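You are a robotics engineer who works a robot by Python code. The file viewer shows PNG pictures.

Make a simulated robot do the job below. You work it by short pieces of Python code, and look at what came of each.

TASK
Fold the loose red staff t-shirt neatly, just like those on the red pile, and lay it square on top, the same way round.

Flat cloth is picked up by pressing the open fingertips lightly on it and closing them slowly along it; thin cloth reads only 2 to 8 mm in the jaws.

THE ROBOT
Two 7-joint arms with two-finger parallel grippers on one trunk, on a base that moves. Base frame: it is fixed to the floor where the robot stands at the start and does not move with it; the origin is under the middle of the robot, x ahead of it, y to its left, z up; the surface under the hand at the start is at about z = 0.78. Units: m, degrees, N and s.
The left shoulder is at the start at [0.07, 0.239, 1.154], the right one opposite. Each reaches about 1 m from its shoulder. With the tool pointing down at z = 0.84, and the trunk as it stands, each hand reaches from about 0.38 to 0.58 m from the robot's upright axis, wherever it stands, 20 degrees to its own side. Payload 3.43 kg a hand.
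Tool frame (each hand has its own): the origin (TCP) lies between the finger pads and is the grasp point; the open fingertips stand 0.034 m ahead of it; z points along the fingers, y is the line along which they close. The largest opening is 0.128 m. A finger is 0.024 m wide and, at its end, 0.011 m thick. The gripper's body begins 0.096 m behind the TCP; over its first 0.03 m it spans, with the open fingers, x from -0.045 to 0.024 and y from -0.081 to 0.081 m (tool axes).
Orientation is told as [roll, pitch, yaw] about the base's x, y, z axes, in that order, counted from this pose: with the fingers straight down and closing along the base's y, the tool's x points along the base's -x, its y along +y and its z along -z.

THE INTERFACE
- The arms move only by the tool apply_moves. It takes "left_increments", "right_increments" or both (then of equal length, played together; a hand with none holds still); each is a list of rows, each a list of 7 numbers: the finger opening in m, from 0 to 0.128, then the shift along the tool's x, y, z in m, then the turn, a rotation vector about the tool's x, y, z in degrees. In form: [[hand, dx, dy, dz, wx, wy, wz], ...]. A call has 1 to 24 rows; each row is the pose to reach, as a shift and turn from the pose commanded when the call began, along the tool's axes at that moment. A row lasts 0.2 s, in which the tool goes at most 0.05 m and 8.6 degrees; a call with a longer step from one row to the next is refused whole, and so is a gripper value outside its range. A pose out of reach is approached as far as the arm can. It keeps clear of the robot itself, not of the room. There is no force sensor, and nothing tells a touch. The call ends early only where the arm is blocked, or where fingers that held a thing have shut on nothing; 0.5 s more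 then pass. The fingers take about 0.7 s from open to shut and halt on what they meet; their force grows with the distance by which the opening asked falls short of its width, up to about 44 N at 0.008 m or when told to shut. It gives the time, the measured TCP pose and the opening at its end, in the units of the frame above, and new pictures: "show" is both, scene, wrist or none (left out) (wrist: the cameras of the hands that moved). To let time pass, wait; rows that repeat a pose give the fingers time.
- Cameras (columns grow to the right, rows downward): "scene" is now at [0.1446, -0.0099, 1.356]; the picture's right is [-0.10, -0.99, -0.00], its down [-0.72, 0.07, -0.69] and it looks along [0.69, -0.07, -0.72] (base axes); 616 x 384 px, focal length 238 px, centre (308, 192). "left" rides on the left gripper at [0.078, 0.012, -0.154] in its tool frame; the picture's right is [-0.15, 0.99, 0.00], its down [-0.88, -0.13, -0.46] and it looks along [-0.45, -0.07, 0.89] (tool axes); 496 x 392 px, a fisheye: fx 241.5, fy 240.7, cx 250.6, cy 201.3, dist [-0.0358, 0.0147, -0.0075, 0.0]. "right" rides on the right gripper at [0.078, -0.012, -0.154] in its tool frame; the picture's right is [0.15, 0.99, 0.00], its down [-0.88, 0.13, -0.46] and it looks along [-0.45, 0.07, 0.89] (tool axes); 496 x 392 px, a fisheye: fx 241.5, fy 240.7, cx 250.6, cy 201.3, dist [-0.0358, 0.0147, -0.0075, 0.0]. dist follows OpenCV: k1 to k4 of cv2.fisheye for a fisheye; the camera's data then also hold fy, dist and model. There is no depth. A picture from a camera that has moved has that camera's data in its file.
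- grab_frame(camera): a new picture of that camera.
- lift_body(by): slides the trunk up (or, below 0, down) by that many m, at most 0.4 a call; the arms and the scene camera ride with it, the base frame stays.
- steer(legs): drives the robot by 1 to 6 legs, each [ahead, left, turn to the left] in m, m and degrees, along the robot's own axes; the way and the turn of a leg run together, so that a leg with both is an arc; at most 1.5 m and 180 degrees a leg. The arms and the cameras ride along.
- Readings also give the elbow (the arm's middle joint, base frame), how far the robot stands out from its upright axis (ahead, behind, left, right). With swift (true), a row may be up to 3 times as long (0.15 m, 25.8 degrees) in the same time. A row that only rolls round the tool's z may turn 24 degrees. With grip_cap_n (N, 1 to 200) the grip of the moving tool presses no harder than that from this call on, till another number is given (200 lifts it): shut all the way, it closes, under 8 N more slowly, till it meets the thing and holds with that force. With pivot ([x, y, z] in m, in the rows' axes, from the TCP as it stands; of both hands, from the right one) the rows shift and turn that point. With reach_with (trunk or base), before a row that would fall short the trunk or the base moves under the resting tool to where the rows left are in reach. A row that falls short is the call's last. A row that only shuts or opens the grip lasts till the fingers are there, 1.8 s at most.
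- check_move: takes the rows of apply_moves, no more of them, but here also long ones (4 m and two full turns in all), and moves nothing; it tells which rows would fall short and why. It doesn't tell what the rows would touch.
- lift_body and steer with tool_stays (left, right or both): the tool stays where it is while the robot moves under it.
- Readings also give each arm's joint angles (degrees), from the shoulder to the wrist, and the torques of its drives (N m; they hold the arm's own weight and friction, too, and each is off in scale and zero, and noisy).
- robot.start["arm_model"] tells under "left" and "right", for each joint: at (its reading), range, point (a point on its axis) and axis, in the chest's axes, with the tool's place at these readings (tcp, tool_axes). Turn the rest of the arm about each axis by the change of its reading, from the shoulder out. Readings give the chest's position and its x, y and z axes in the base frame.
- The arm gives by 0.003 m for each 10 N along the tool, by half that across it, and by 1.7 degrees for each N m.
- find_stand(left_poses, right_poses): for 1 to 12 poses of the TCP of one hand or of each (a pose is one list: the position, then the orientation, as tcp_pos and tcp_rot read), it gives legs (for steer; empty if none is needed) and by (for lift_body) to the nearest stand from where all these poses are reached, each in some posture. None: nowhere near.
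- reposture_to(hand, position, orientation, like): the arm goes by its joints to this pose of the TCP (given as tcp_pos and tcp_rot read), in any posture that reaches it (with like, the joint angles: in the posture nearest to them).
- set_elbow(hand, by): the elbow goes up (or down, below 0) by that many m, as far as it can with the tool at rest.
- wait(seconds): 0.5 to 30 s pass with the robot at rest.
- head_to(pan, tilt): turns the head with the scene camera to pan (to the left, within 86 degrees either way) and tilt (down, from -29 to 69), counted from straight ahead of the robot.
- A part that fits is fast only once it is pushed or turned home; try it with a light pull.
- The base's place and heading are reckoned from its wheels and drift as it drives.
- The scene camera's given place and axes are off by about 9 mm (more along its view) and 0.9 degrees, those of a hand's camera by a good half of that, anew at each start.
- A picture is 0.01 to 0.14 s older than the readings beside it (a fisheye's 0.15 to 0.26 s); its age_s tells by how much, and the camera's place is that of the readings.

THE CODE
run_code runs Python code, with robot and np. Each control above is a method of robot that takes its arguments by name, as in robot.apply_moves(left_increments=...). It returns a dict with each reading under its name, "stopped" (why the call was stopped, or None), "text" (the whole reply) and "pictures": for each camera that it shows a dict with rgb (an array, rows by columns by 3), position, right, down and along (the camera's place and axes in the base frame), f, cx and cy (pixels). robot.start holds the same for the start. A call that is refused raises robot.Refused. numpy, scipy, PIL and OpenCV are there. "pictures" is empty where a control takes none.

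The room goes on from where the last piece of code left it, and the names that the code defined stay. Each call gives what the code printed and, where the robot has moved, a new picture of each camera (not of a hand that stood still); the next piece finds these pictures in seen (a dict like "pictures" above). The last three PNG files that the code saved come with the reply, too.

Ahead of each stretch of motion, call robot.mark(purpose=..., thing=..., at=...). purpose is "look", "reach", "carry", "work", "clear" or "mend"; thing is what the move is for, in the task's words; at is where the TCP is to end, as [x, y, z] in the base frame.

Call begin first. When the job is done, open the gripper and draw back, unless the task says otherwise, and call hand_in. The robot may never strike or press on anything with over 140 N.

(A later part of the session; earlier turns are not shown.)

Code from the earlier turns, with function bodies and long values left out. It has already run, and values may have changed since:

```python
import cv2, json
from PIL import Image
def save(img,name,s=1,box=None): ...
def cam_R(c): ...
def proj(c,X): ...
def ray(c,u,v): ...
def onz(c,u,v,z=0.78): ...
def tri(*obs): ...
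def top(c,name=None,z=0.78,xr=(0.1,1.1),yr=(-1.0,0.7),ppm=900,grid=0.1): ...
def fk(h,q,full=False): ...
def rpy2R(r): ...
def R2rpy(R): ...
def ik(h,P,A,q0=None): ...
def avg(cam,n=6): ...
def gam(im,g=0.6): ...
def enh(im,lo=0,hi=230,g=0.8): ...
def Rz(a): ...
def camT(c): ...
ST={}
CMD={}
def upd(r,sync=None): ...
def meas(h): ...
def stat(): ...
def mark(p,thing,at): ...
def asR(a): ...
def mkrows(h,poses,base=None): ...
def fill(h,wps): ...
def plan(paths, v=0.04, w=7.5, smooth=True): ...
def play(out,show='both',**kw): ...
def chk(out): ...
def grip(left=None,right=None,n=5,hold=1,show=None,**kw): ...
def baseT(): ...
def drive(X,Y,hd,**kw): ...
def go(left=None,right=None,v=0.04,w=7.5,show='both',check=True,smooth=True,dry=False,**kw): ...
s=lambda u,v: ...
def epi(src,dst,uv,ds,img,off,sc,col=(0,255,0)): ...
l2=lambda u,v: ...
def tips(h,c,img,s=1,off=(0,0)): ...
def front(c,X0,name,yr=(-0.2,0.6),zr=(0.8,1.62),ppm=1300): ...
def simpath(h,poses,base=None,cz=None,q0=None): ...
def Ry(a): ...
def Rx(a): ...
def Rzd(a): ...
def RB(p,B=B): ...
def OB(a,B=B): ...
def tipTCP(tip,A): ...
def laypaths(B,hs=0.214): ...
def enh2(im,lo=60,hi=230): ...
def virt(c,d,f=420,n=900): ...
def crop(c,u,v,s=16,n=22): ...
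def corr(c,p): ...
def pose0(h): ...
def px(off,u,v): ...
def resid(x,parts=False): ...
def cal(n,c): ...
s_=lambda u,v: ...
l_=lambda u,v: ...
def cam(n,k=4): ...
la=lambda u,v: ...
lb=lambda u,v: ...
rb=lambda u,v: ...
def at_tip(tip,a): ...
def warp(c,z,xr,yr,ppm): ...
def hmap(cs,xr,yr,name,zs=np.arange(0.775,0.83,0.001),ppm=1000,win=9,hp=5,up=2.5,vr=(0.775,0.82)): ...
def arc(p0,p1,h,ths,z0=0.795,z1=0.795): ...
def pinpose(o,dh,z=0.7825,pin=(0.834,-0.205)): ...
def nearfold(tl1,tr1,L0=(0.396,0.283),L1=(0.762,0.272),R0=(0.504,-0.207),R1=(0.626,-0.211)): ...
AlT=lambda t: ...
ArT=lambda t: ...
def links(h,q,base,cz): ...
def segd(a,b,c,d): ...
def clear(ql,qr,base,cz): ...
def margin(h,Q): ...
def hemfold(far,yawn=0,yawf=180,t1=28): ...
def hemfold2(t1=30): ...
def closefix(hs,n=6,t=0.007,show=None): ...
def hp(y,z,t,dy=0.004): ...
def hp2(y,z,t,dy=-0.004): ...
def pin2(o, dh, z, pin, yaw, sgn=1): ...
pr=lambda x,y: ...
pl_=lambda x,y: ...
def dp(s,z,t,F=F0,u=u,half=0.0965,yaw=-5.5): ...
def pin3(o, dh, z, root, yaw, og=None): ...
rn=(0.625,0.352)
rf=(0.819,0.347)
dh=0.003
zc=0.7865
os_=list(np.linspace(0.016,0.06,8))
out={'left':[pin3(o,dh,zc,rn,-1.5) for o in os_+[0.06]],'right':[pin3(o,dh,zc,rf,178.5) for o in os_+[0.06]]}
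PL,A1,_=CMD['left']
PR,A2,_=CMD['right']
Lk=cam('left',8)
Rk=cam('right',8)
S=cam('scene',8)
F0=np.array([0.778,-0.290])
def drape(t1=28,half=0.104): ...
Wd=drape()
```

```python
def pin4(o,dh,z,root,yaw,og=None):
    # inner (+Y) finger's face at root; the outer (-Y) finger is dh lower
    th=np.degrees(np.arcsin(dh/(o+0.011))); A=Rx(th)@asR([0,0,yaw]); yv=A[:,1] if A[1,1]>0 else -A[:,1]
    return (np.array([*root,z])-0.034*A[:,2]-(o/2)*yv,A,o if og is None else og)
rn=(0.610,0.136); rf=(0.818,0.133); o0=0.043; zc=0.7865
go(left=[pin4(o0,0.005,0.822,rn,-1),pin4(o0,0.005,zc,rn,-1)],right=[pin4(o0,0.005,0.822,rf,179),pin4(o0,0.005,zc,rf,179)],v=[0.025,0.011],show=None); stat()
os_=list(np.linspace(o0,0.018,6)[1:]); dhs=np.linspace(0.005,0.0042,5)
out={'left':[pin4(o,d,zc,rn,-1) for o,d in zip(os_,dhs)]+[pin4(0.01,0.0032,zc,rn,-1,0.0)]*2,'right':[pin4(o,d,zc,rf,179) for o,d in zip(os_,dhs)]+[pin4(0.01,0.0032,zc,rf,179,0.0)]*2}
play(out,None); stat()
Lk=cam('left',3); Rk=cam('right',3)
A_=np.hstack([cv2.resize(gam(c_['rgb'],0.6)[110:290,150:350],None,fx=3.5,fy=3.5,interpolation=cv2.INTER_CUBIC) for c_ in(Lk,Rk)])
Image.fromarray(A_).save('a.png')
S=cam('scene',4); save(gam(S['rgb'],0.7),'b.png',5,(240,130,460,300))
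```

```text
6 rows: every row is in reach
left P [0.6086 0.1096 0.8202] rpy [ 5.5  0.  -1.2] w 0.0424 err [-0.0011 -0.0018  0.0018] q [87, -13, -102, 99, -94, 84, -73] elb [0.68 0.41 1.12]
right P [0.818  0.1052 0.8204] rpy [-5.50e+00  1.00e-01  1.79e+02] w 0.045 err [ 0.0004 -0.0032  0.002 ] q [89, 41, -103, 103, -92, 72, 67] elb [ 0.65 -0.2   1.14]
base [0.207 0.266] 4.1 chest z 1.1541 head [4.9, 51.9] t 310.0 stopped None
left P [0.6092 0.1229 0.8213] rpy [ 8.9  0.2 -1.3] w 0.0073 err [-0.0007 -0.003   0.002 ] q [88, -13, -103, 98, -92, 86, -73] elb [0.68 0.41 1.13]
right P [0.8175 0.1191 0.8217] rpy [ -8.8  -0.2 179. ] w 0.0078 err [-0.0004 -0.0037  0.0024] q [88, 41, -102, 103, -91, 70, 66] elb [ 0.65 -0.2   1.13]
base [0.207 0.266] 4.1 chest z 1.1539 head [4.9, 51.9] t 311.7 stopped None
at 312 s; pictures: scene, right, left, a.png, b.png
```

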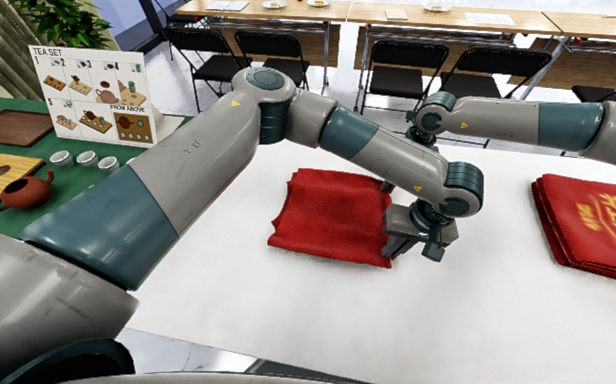

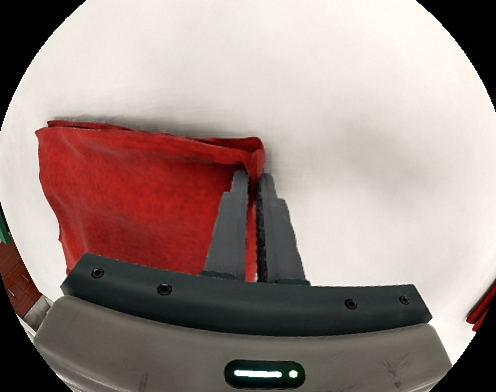

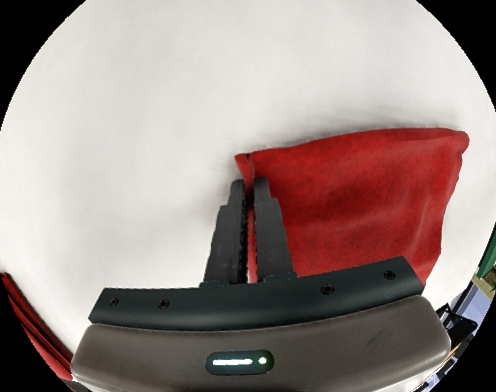

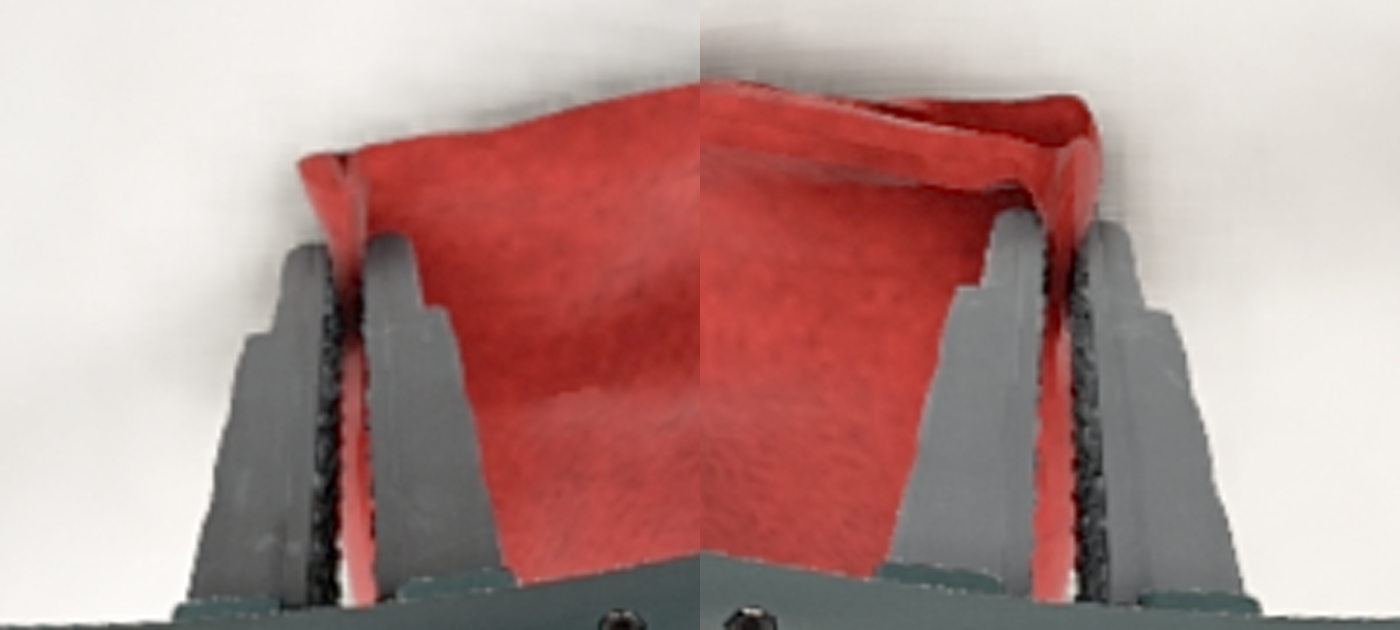

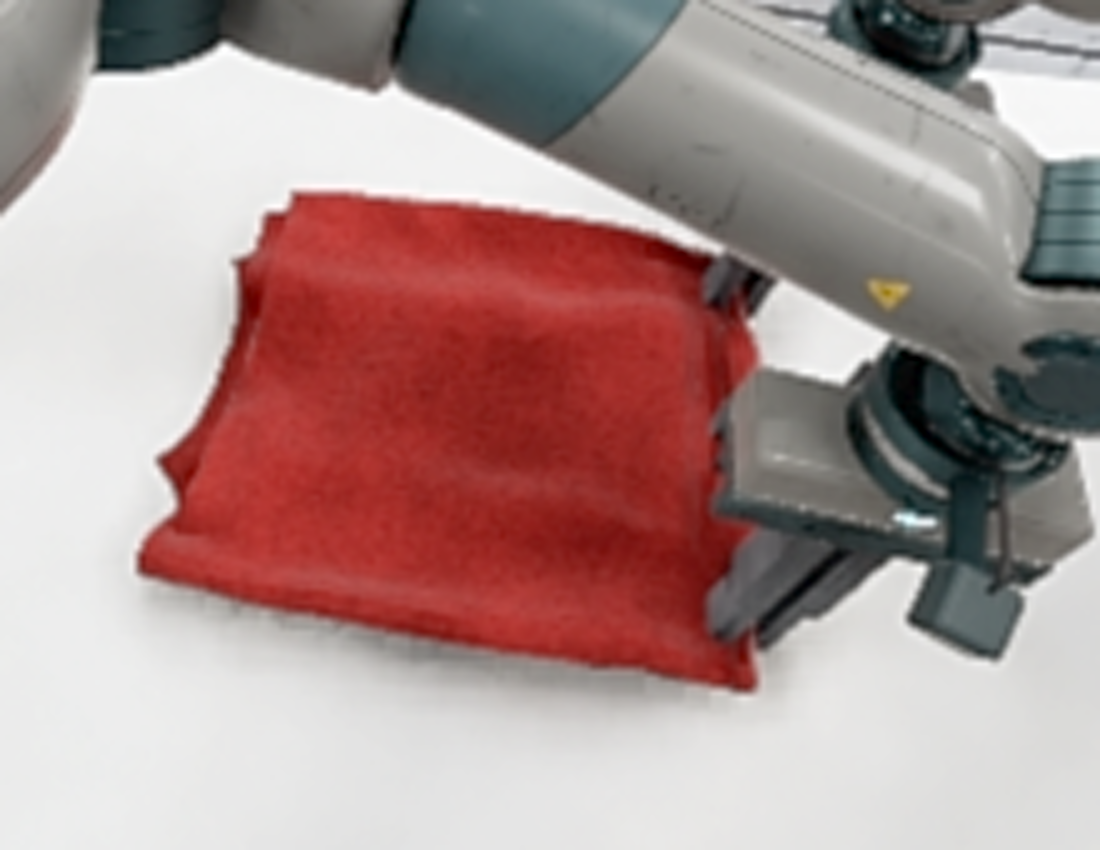

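```python
mark('carry','folded red t-shirt',[0.68,-0.29,0.895])
def hp3(y,z,t): return at_tip([0.6095+0.02*(y-0.13),y,z],Rx(t)@asR([0,0,-1])), at_tip([0.818+0.02*(y-0.13),y-0.003,z],Rx(t)@asR([0,0,179]))
W=[hp3(0.132,0.81,9),hp3(0.15,0.90,8),hp3(0.18,1.0,4)]
go(left=[w[0] for w in W],right=[w[1] for w in W],v=[0.014,0.028,0.028],show=None); stat()
Lk=cam('left',4); Rk=cam('right',4); S=cam('scene',4)
save(gam(S['rgb'],0.7),'b.png',4,(200,90,500,300))
Image.fromarray(np.hstack([cv2.resize(gam(c_['rgb'],0.6)[60:300,100:400],None,fx=2.5,fy=2.5,interpolation=cv2.INTER_CUBIC) for c_ in(Lk,Rk)])).save('a.png')
```

```text
9 rows: every row is in reach
left P [0.6096 0.176  1.0335] rpy [ 4.1 -0.2 -1.1] w 0.007 err [-0.0009 -0.0017 -0.0004] q [103, -2, -84, 109, -75, 95, -73] elb [0.68 0.49 1.26]
right P [0.8184 0.1717 1.0334] rpy [-4.10e+00  1.00e-01  1.79e+02] w 0.0075 err [-0.0006 -0.003  -0.0005] q [105, 33, -94, 100, -76, 88, 71] elb [ 0.67 -0.15  1.25]
base [0.207 0.266] 4.1 chest z 1.1564 head [4.9, 51.9] t 314.8 stopped None
at 315 s; pictures: scene, right, left, b.png, a.png
```

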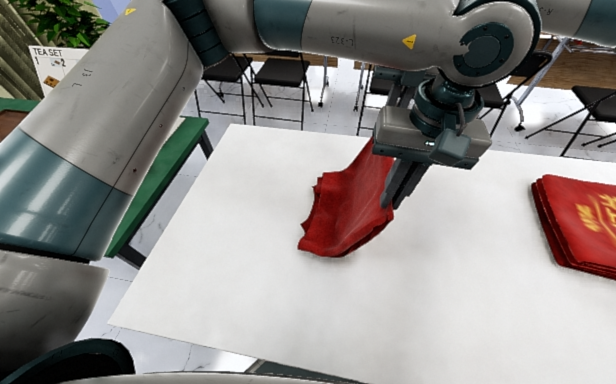

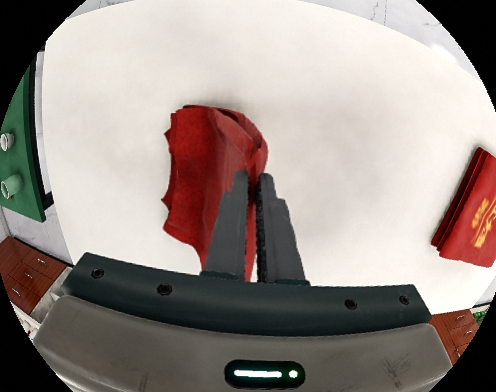

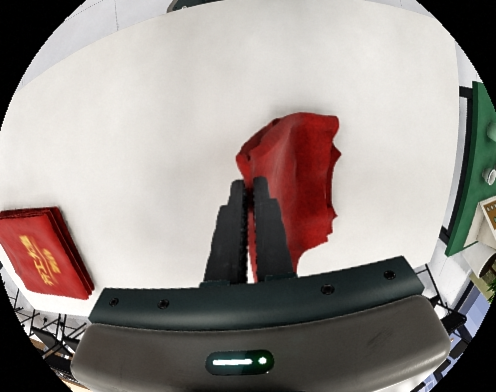

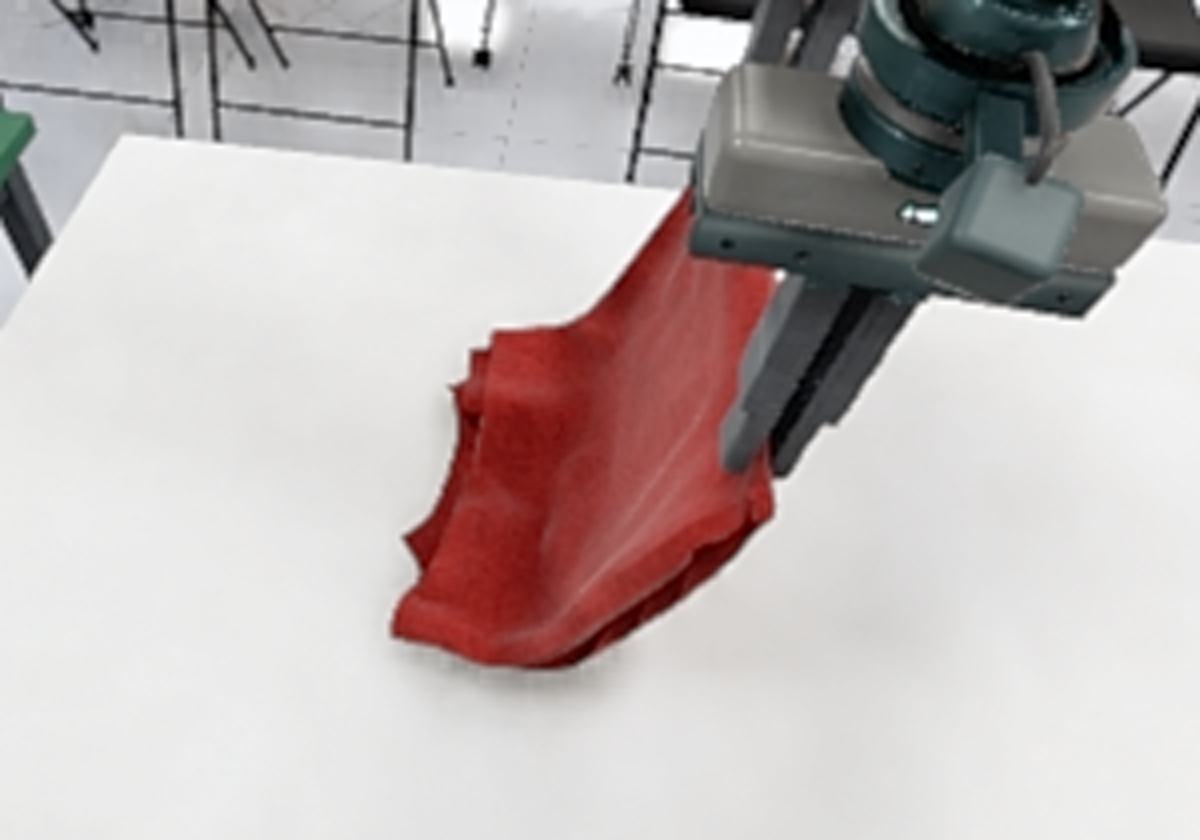

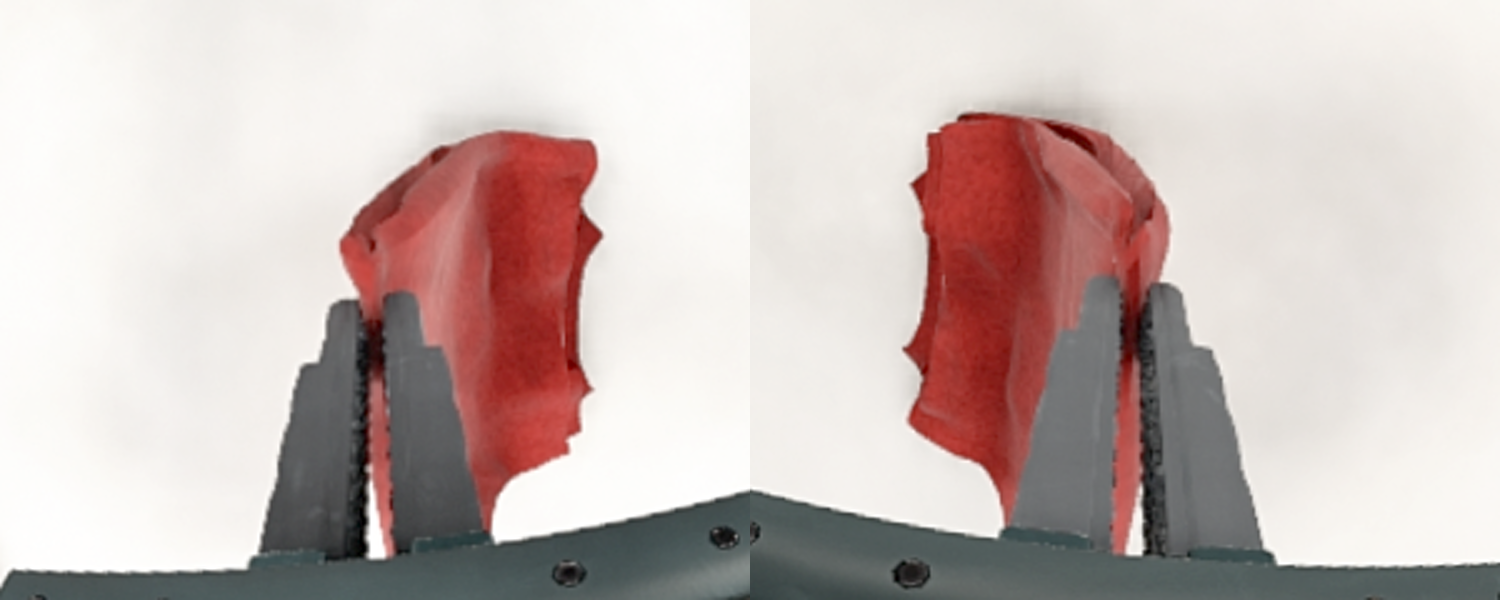

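```python
W=[hp3(0.20,1.05,2),hp3(0.215,1.10,0)]
go(left=[w[0] for w in W],right=[w[1] for w in W],v=0.025,show=None)
upd(robot.lift_body(by=0.10),['left','right']); stat()
Lk=cam('left',4); Rk=cam('right',4); S=cam('scene',6)
save(gam(S['rgb'],0.7),'b.png',4,(200,90,500,330))
Image.fromarray(np.hstack([cv2.resize(gam(c_['rgb'],0.6)[100:300,150:350],None,fx=3.5,fy=3.5,interpolation=cv2.INTER_CUBIC) for c_ in(Lk,Rk)])).save('a.png')
```

```text
5 rows: every row is in reach
left P [0.6111 0.2144 1.2328] rpy [ 0.3 -0.1 -1.1] w 0.007 err [0. 0. 0.] q [109, 5, -75, 109, -66, 99, -76] elb [0.66 0.54 1.41]
right P [0.8201 0.2109 1.2324] rpy [1.000e-01 0.000e+00 1.788e+02] w 0.0075 err [0. 0. 0.] q [114, 24, -93, 90, -69, 97, 71] elb [ 0.67 -0.09  1.42]
base [0.207 0.266] 4.1 chest z 1.2557 head [4.9, 51.9] t 318.3 stopped None
at 319 s; pictures: scene, right, left, b.png, a.png
```

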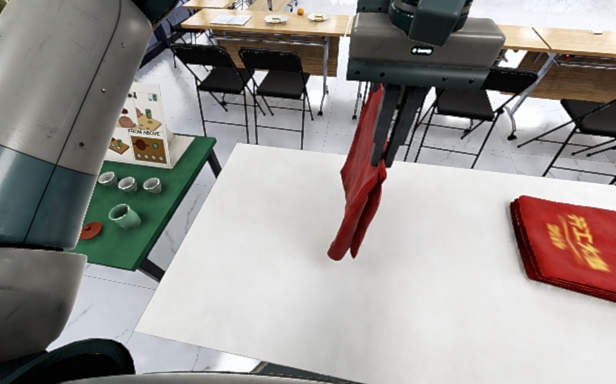

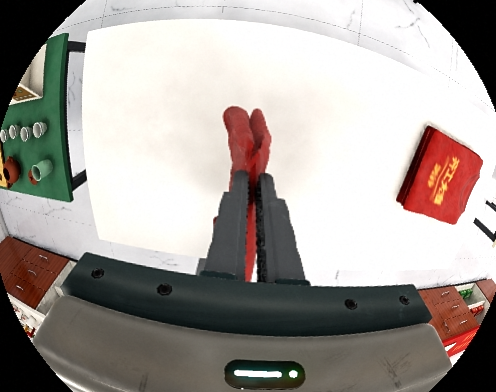

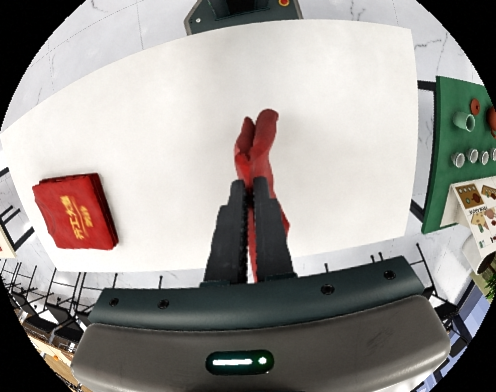

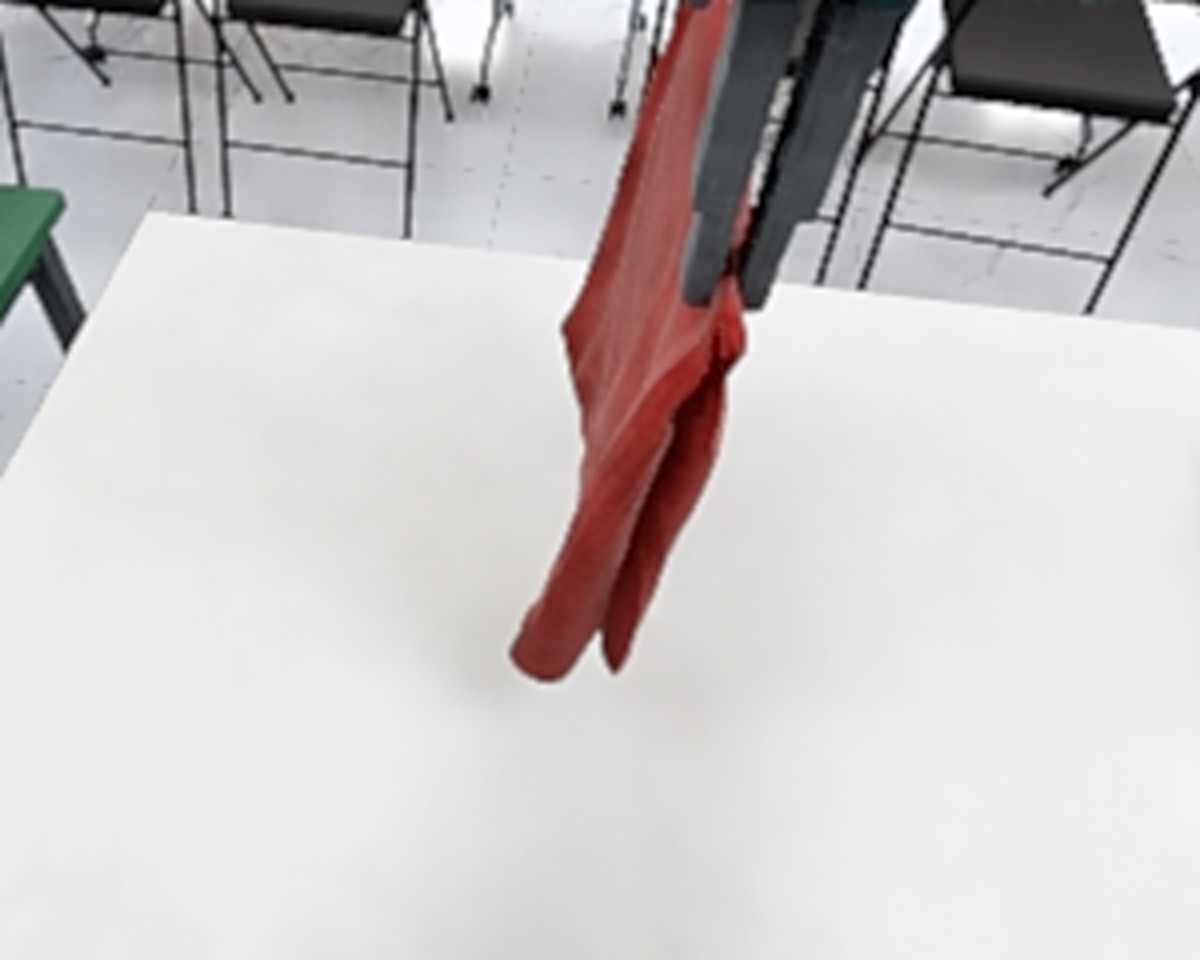

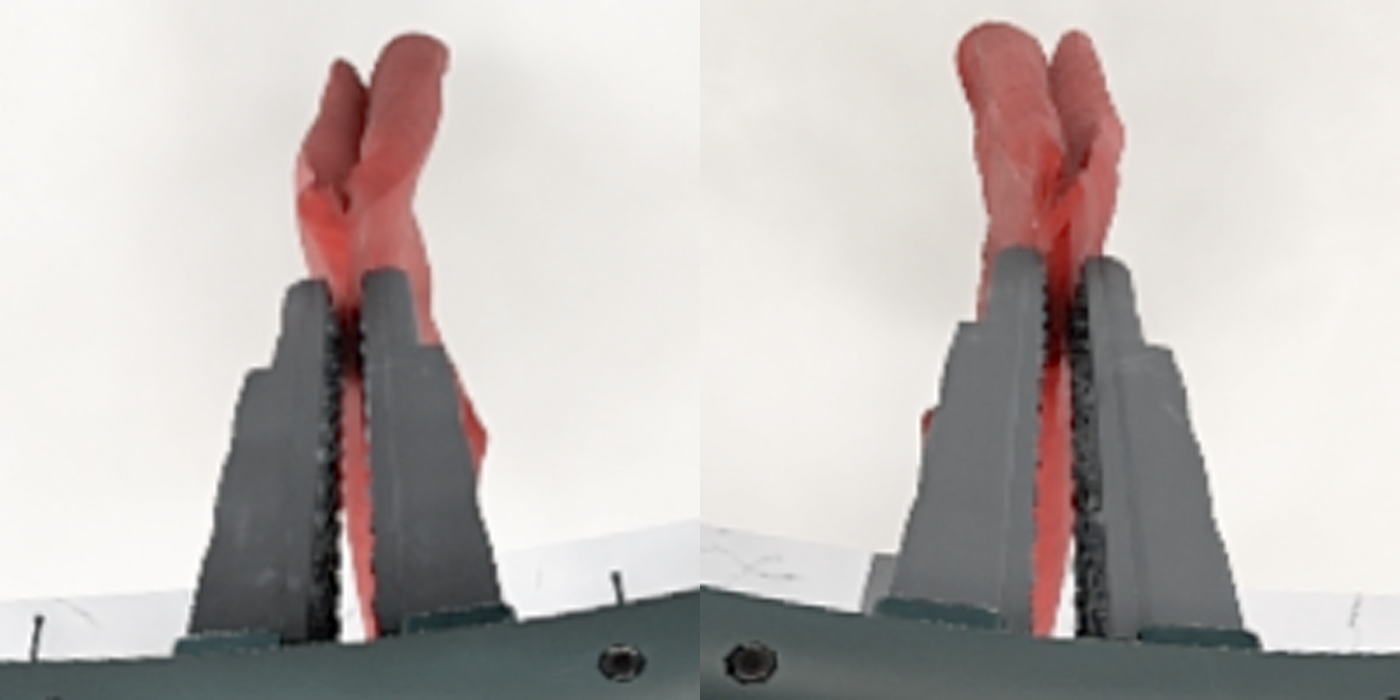

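```python
print('hem near',tri((S,336,260),(Lk,269,110)),'shoulder near',tri((S,353.8,258),(Lk,248,117)))
print('hem far',tri((S,341,172.5),(Rk,232,107)))
r=drive(0.205,-0.385,-1.5); stat()
Lk=cam('left',6); Rk=cam('right',6); S=cam('scene',6)
save(gam(S['rgb'],0.7),'b.png',4,(200,90,500,330))
Image.fromarray(gam(np.hstack([top(c_,z=0.829,xr=(0.56,0.98),yr=(-0.68,-0.22),ppm=1100,grid=0.05) for c_ in(Lk,Rk,S)]),0.7)).save('c.png')
```

```text
hem near (array([0.5766, 0.2567, 0.8939]), array([0.0043, 0.0043])) shoulder near (array([0.5841, 0.214 , 0.9017]), array([0.0027, 0.0027]))
hem far (array([0.8538, 0.2588, 0.9029]), array([0.0044, 0.0044]))
left P [ 0.6008 -0.5003  1.2335] rpy [ 0.3 -0.1 -6.2] w 0.007 err [0. 0. 0.] q [110, 5, -75, 109, -66, 99, -76] elb [ 0.68 -0.18  1.41]
right P [ 0.8083 -0.5222  1.2339] rpy [1.000e-01 0.000e+00 1.738e+02] w 0.0075 err [0. 0. 0.] q [114, 24, -92, 90, -68, 97, 71] elb [ 0.63 -0.81  1.42]
base [ 0.201 -0.41 ] -1.7 chest z 1.2557 head [4.9, 51.9] t 322.9 stopped None
at 324 s; pictures: scene, right, left, b.png, c.png
```

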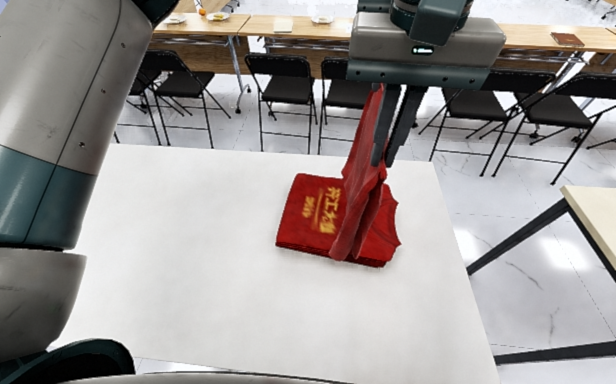

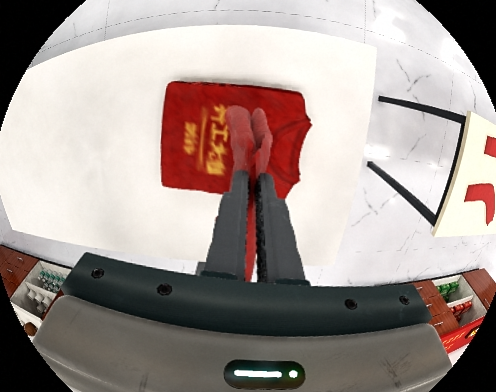

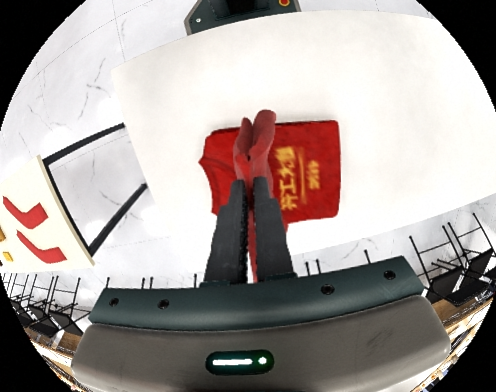

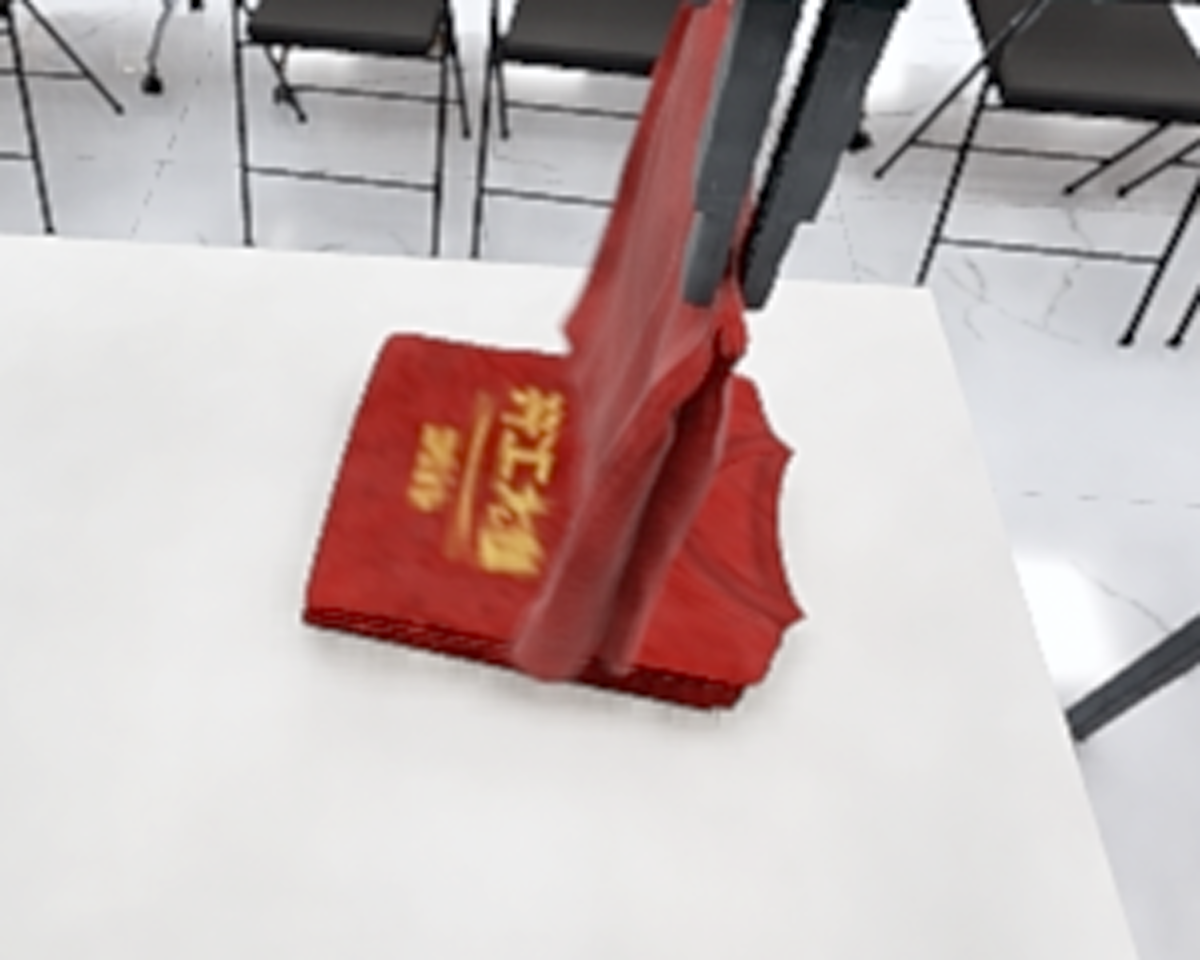

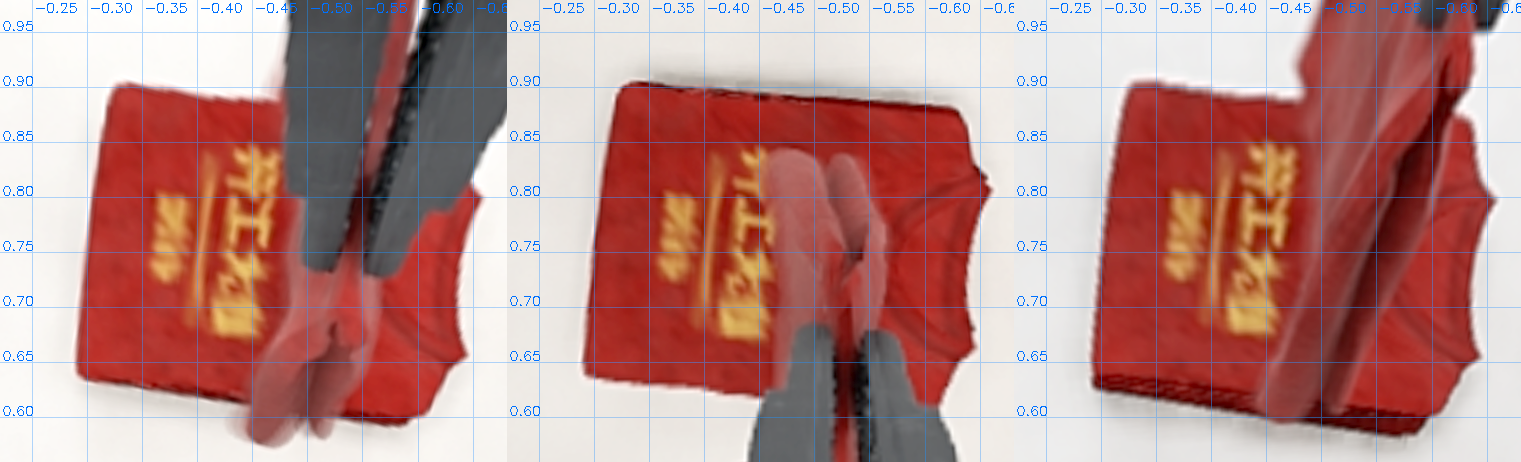

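```python
Lk=cam('left',10); Rk=cam('right',10); S=cam('scene',10)
P2=(Lk,Rk,S)
ims=[top(c_,z=0.829,xr=(0.56,0.94),yr=(-0.69,-0.25),ppm=2400,grid=0.05) for c_ in P2]
for n,im in zip(('a.png','b.png','c.png'),ims): Image.fromarray(gam(im,0.7)).save(n)
```

```text
at 325 s; pictures: a.png, b.png, c.png
```

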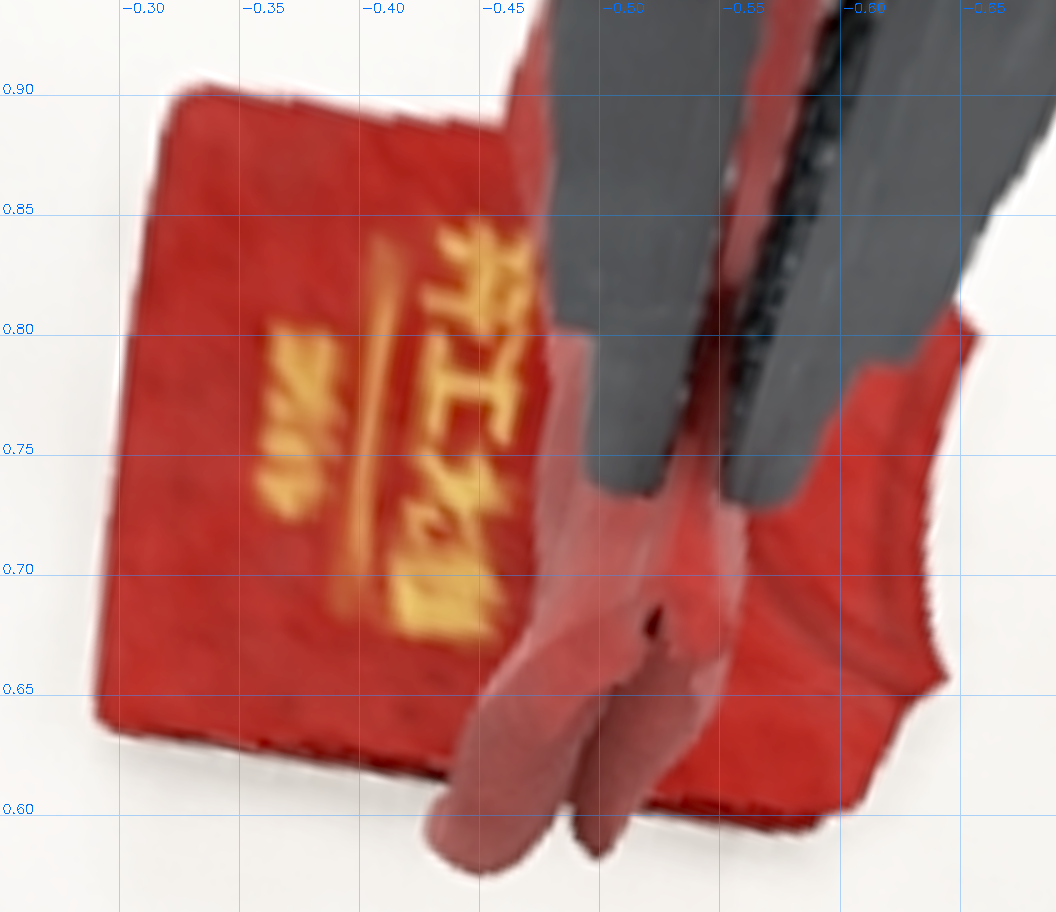

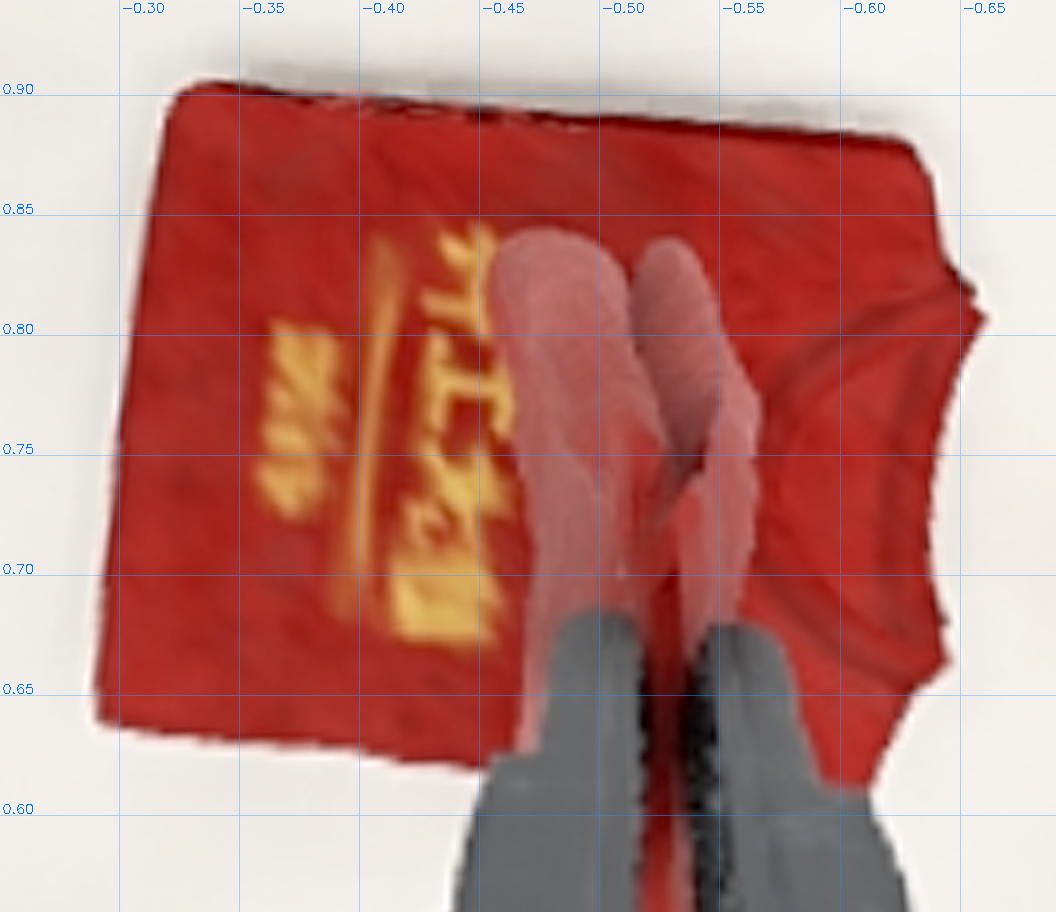

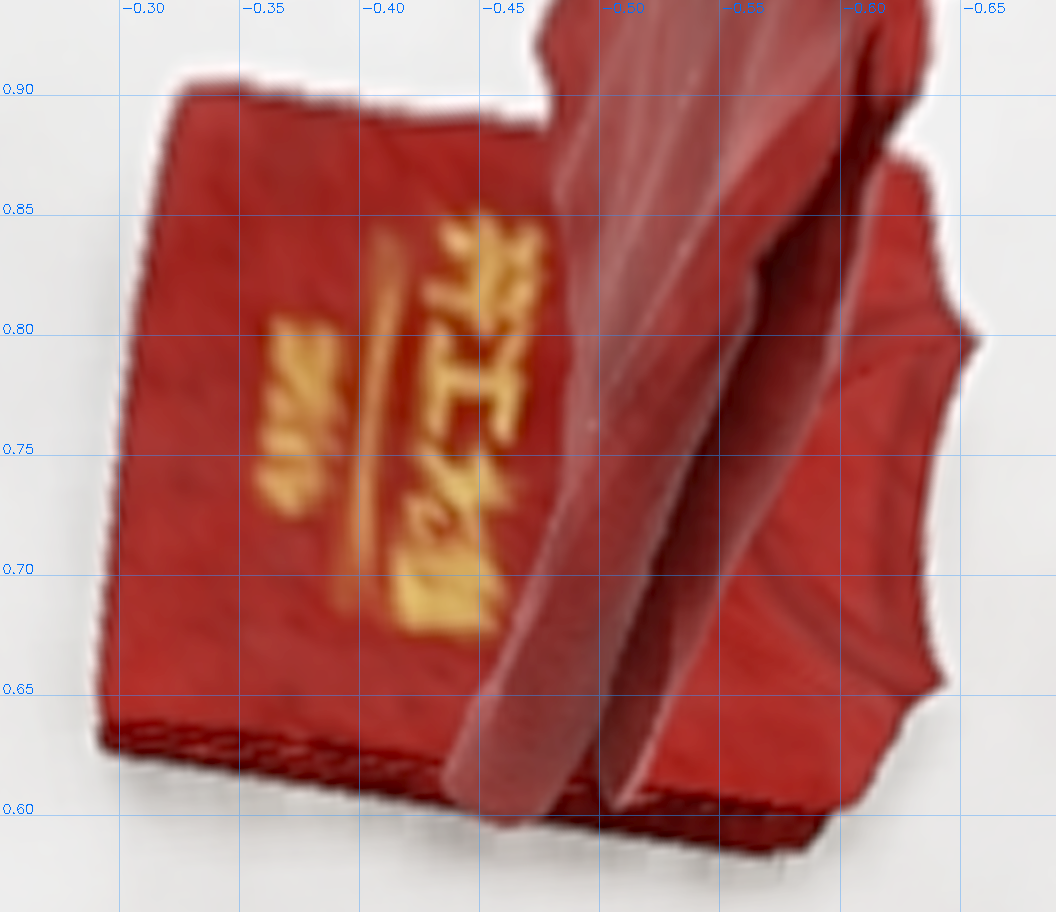

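```python
F0=np.array([0.7715,-0.302]); ang=-5.8; u=np.array([np.sin(np.radians(ang)),-np.cos(np.radians(ang))]); half=0.1045
D=lambda s,z,t: dp(s,z,t,F=F0,u=u,half=half,yaw=ang)
for t1 in(26,20,14):
    Wd=[D(0.32,1.19,0),D(0.395,1.15,0),D(0.39,1.118,0),D(0.33,1.107,-0.15*t1),D(0.27,1.07,-0.3*t1),D(0.20,1.01,-0.5*t1),D(0.11,0.93,-0.8*t1),D(0.05,0.882,-t1),D(0.018,0.858,-t1),D(-0.03,0.865,-0.6*t1)]
    print(t1,go(left=[w[0] for w in Wd],right=[w[1] for w in Wd],v=0.03,dry=True))
print([w[0].round(3) for w in Wd[1]],[w[0].round(3) for w in Wd[-2]])
```

```text
26 rows: right hand would fall short: row 22, 23, 24 (row 22: joint 2 at its end (1 is at the shoulder); short by 0.008 m and 0.0 degrees; no clear posture reaches the last pose from here; it does with the base 0.1 m ahead and 0.0 to the left; it does with the tool turned by [4.0, -14.0, 3.0] degrees about the base axes; with reach_with the robot looks for a place from which the rows are in reach)
26 False
25 rows: every row is in reach
20 True
25 rows: every row is in reach
14 True
[array([ 0.628, -0.684,  1.184]), array([ 0.836, -0.706,  1.184])] [array([ 0.667, -0.301,  0.891]), array([ 0.874, -0.322,  0.891])]
at 325 s; pictures: scene
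```

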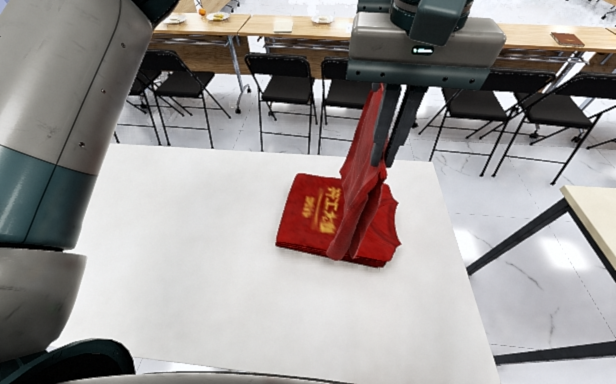

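```python
mark('carry','folded red t-shirt',D(0.018,0.858,-20)[0][0])
Wd=[D(0.30,1.198,0),D(0.38,1.18,0),D(0.397,1.145,0),D(0.393,1.12,0)]
go(left=[w[0] for w in Wd],right=[w[1] for w in Wd],v=[0.028,0.028,0.018,0.012],show=None); stat()
Lk=cam('left',3); Rk=cam('right',3); S=cam('scene',4)
save(gam(S['rgb'],0.7),'b.png',5,(260,120,520,320))
Image.fromarray(np.hstack([cv2.resize(gam(c_['rgb'],0.6)[60:260,150:350],None,fx=3.5,fy=3.5,interpolation=cv2.INTER_CUBIC) for c_ in(Lk,Rk)])).save('a.png')
```

```text
11 rows: every row is in reach
left P [ 0.6281 -0.6827  1.1537] rpy [ 0.   0.1 -5.6] w 0.007 err [ 0.0003 -0.0003 -0.0003] q [107, -18, -86, 81, -74, 91, -85] elb [ 0.66 -0.34  1.38]
right P [ 0.8352 -0.7035  1.1539] rpy [  0.3   0.  174.3] w 0.0075 err [-0.0005  0.     -0.0001] q [108, 43, -96, 92, -77, 96, 54] elb [ 0.58 -0.93  1.36]
base [ 0.201 -0.41 ] -1.7 chest z 1.2557 head [4.9, 51.9] t 327.7 stopped None
at 328 s; pictures: scene, right, left, b.png, a.png
```

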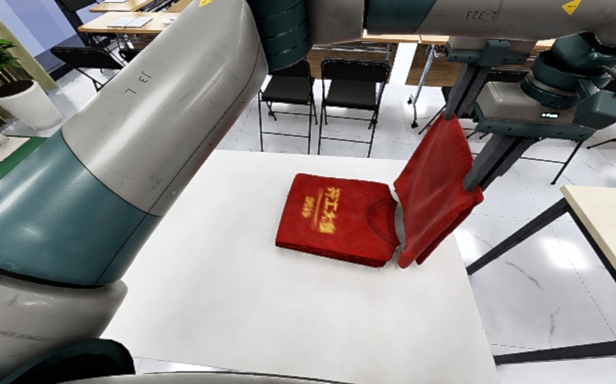

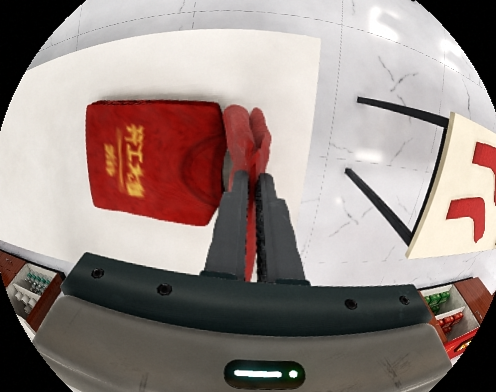

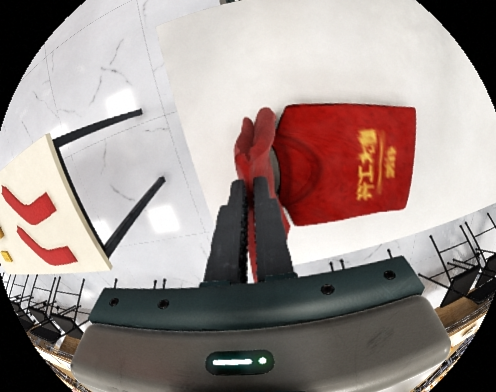

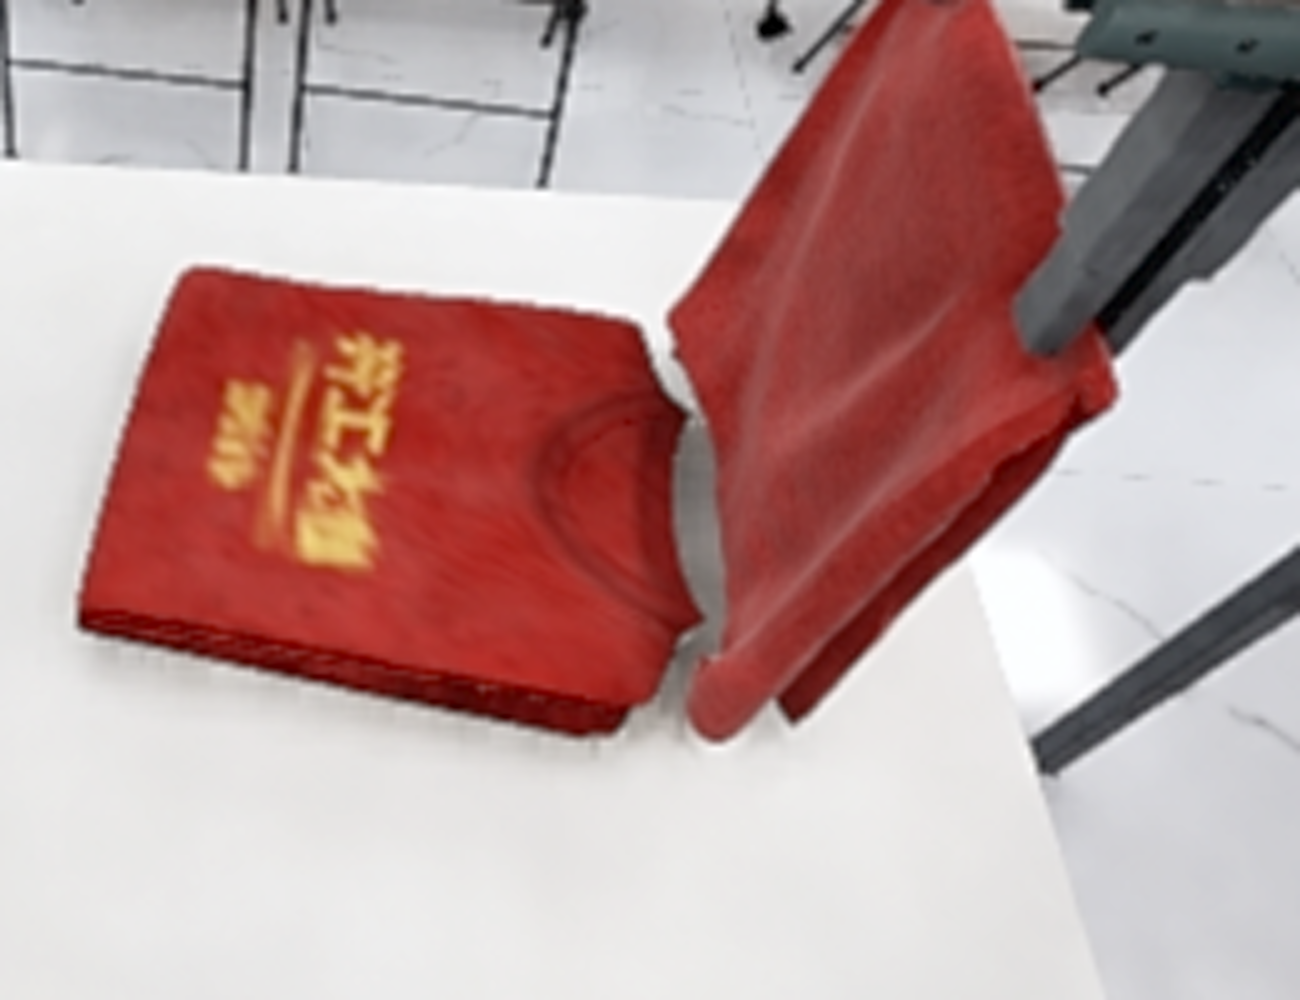

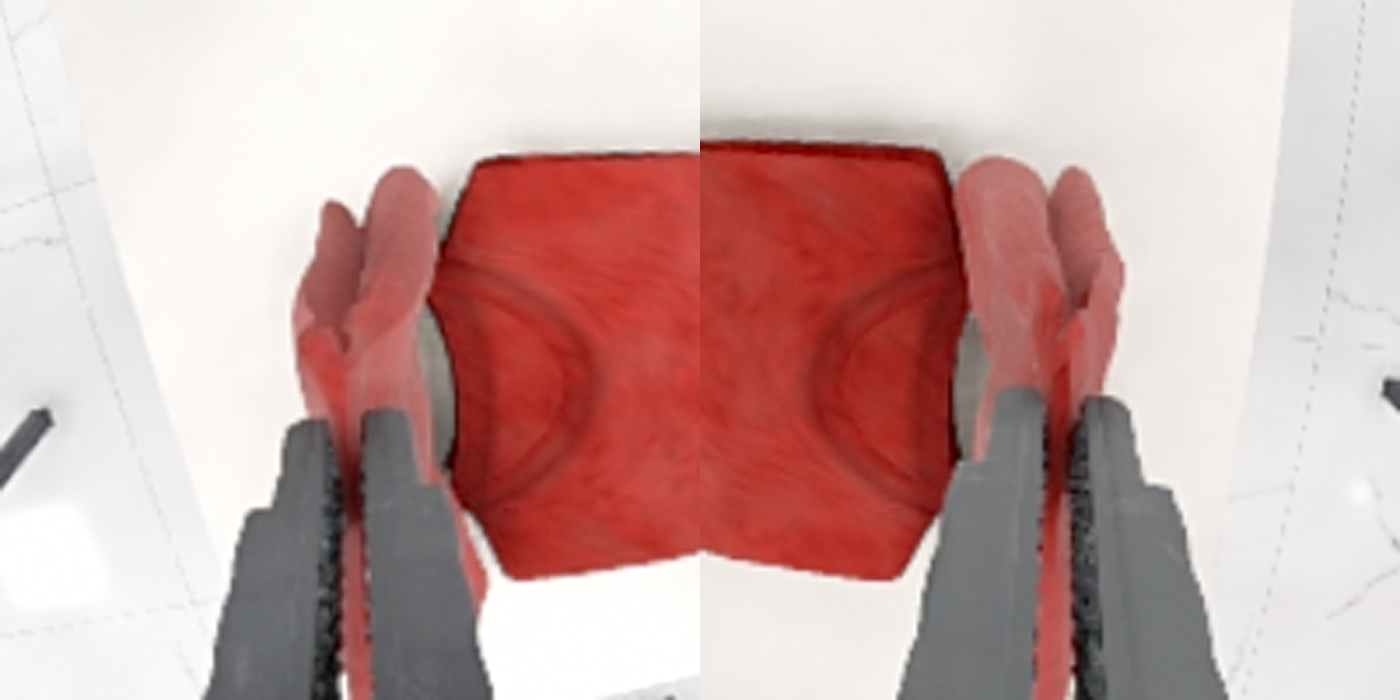

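```python
t1=20
Wd=[D(0.33,1.108,-0.15*t1),D(0.27,1.07,-0.3*t1),D(0.20,1.005,-0.5*t1)]
go(left=[w[0] for w in Wd],right=[w[1] for w in Wd],v=[0.02,0.025,0.025],show=None); stat()
Lk=cam('left',4); Rk=cam('right',4); S=cam('scene',4)
save(gam(S['rgb'],0.7),'b.png',5,(240,100,500,300))
Image.fromarray(np.hstack([cv2.resize(gam(c_['rgb'],0.6)[60:290,x0:x0+230],None,fx=3.3,fy=3.3,interpolation=cv2.INTER_CUBIC) for c_,x0 in((Lk,110),(Rk,160))])).save('a.png')
```

```text
11 rows: every row is in reach
left P [ 0.6484 -0.4844  1.0385] rpy [-10.   -0.1  -5.7] w 0.007 err [0.0005 0.0001 0.    ] q [94, 14, -92, 118, -89, 78, -80] elb [ 0.7  -0.11  1.29]
right P [ 0.856  -0.5053  1.0388] rpy [1.010e+01 1.000e-01 1.742e+02] w 0.0075 err [0.0002 0.0004 0.0003] q [99, 16, -102, 84, -84, 91, 71] elb [ 0.68 -0.75  1.32]
base [ 0.201 -0.41 ] -1.7 chest z 1.2557 head [4.9, 51.9] t 332.1 stopped None
at 332 s; pictures: scene, right, left, b.png, a.png
```

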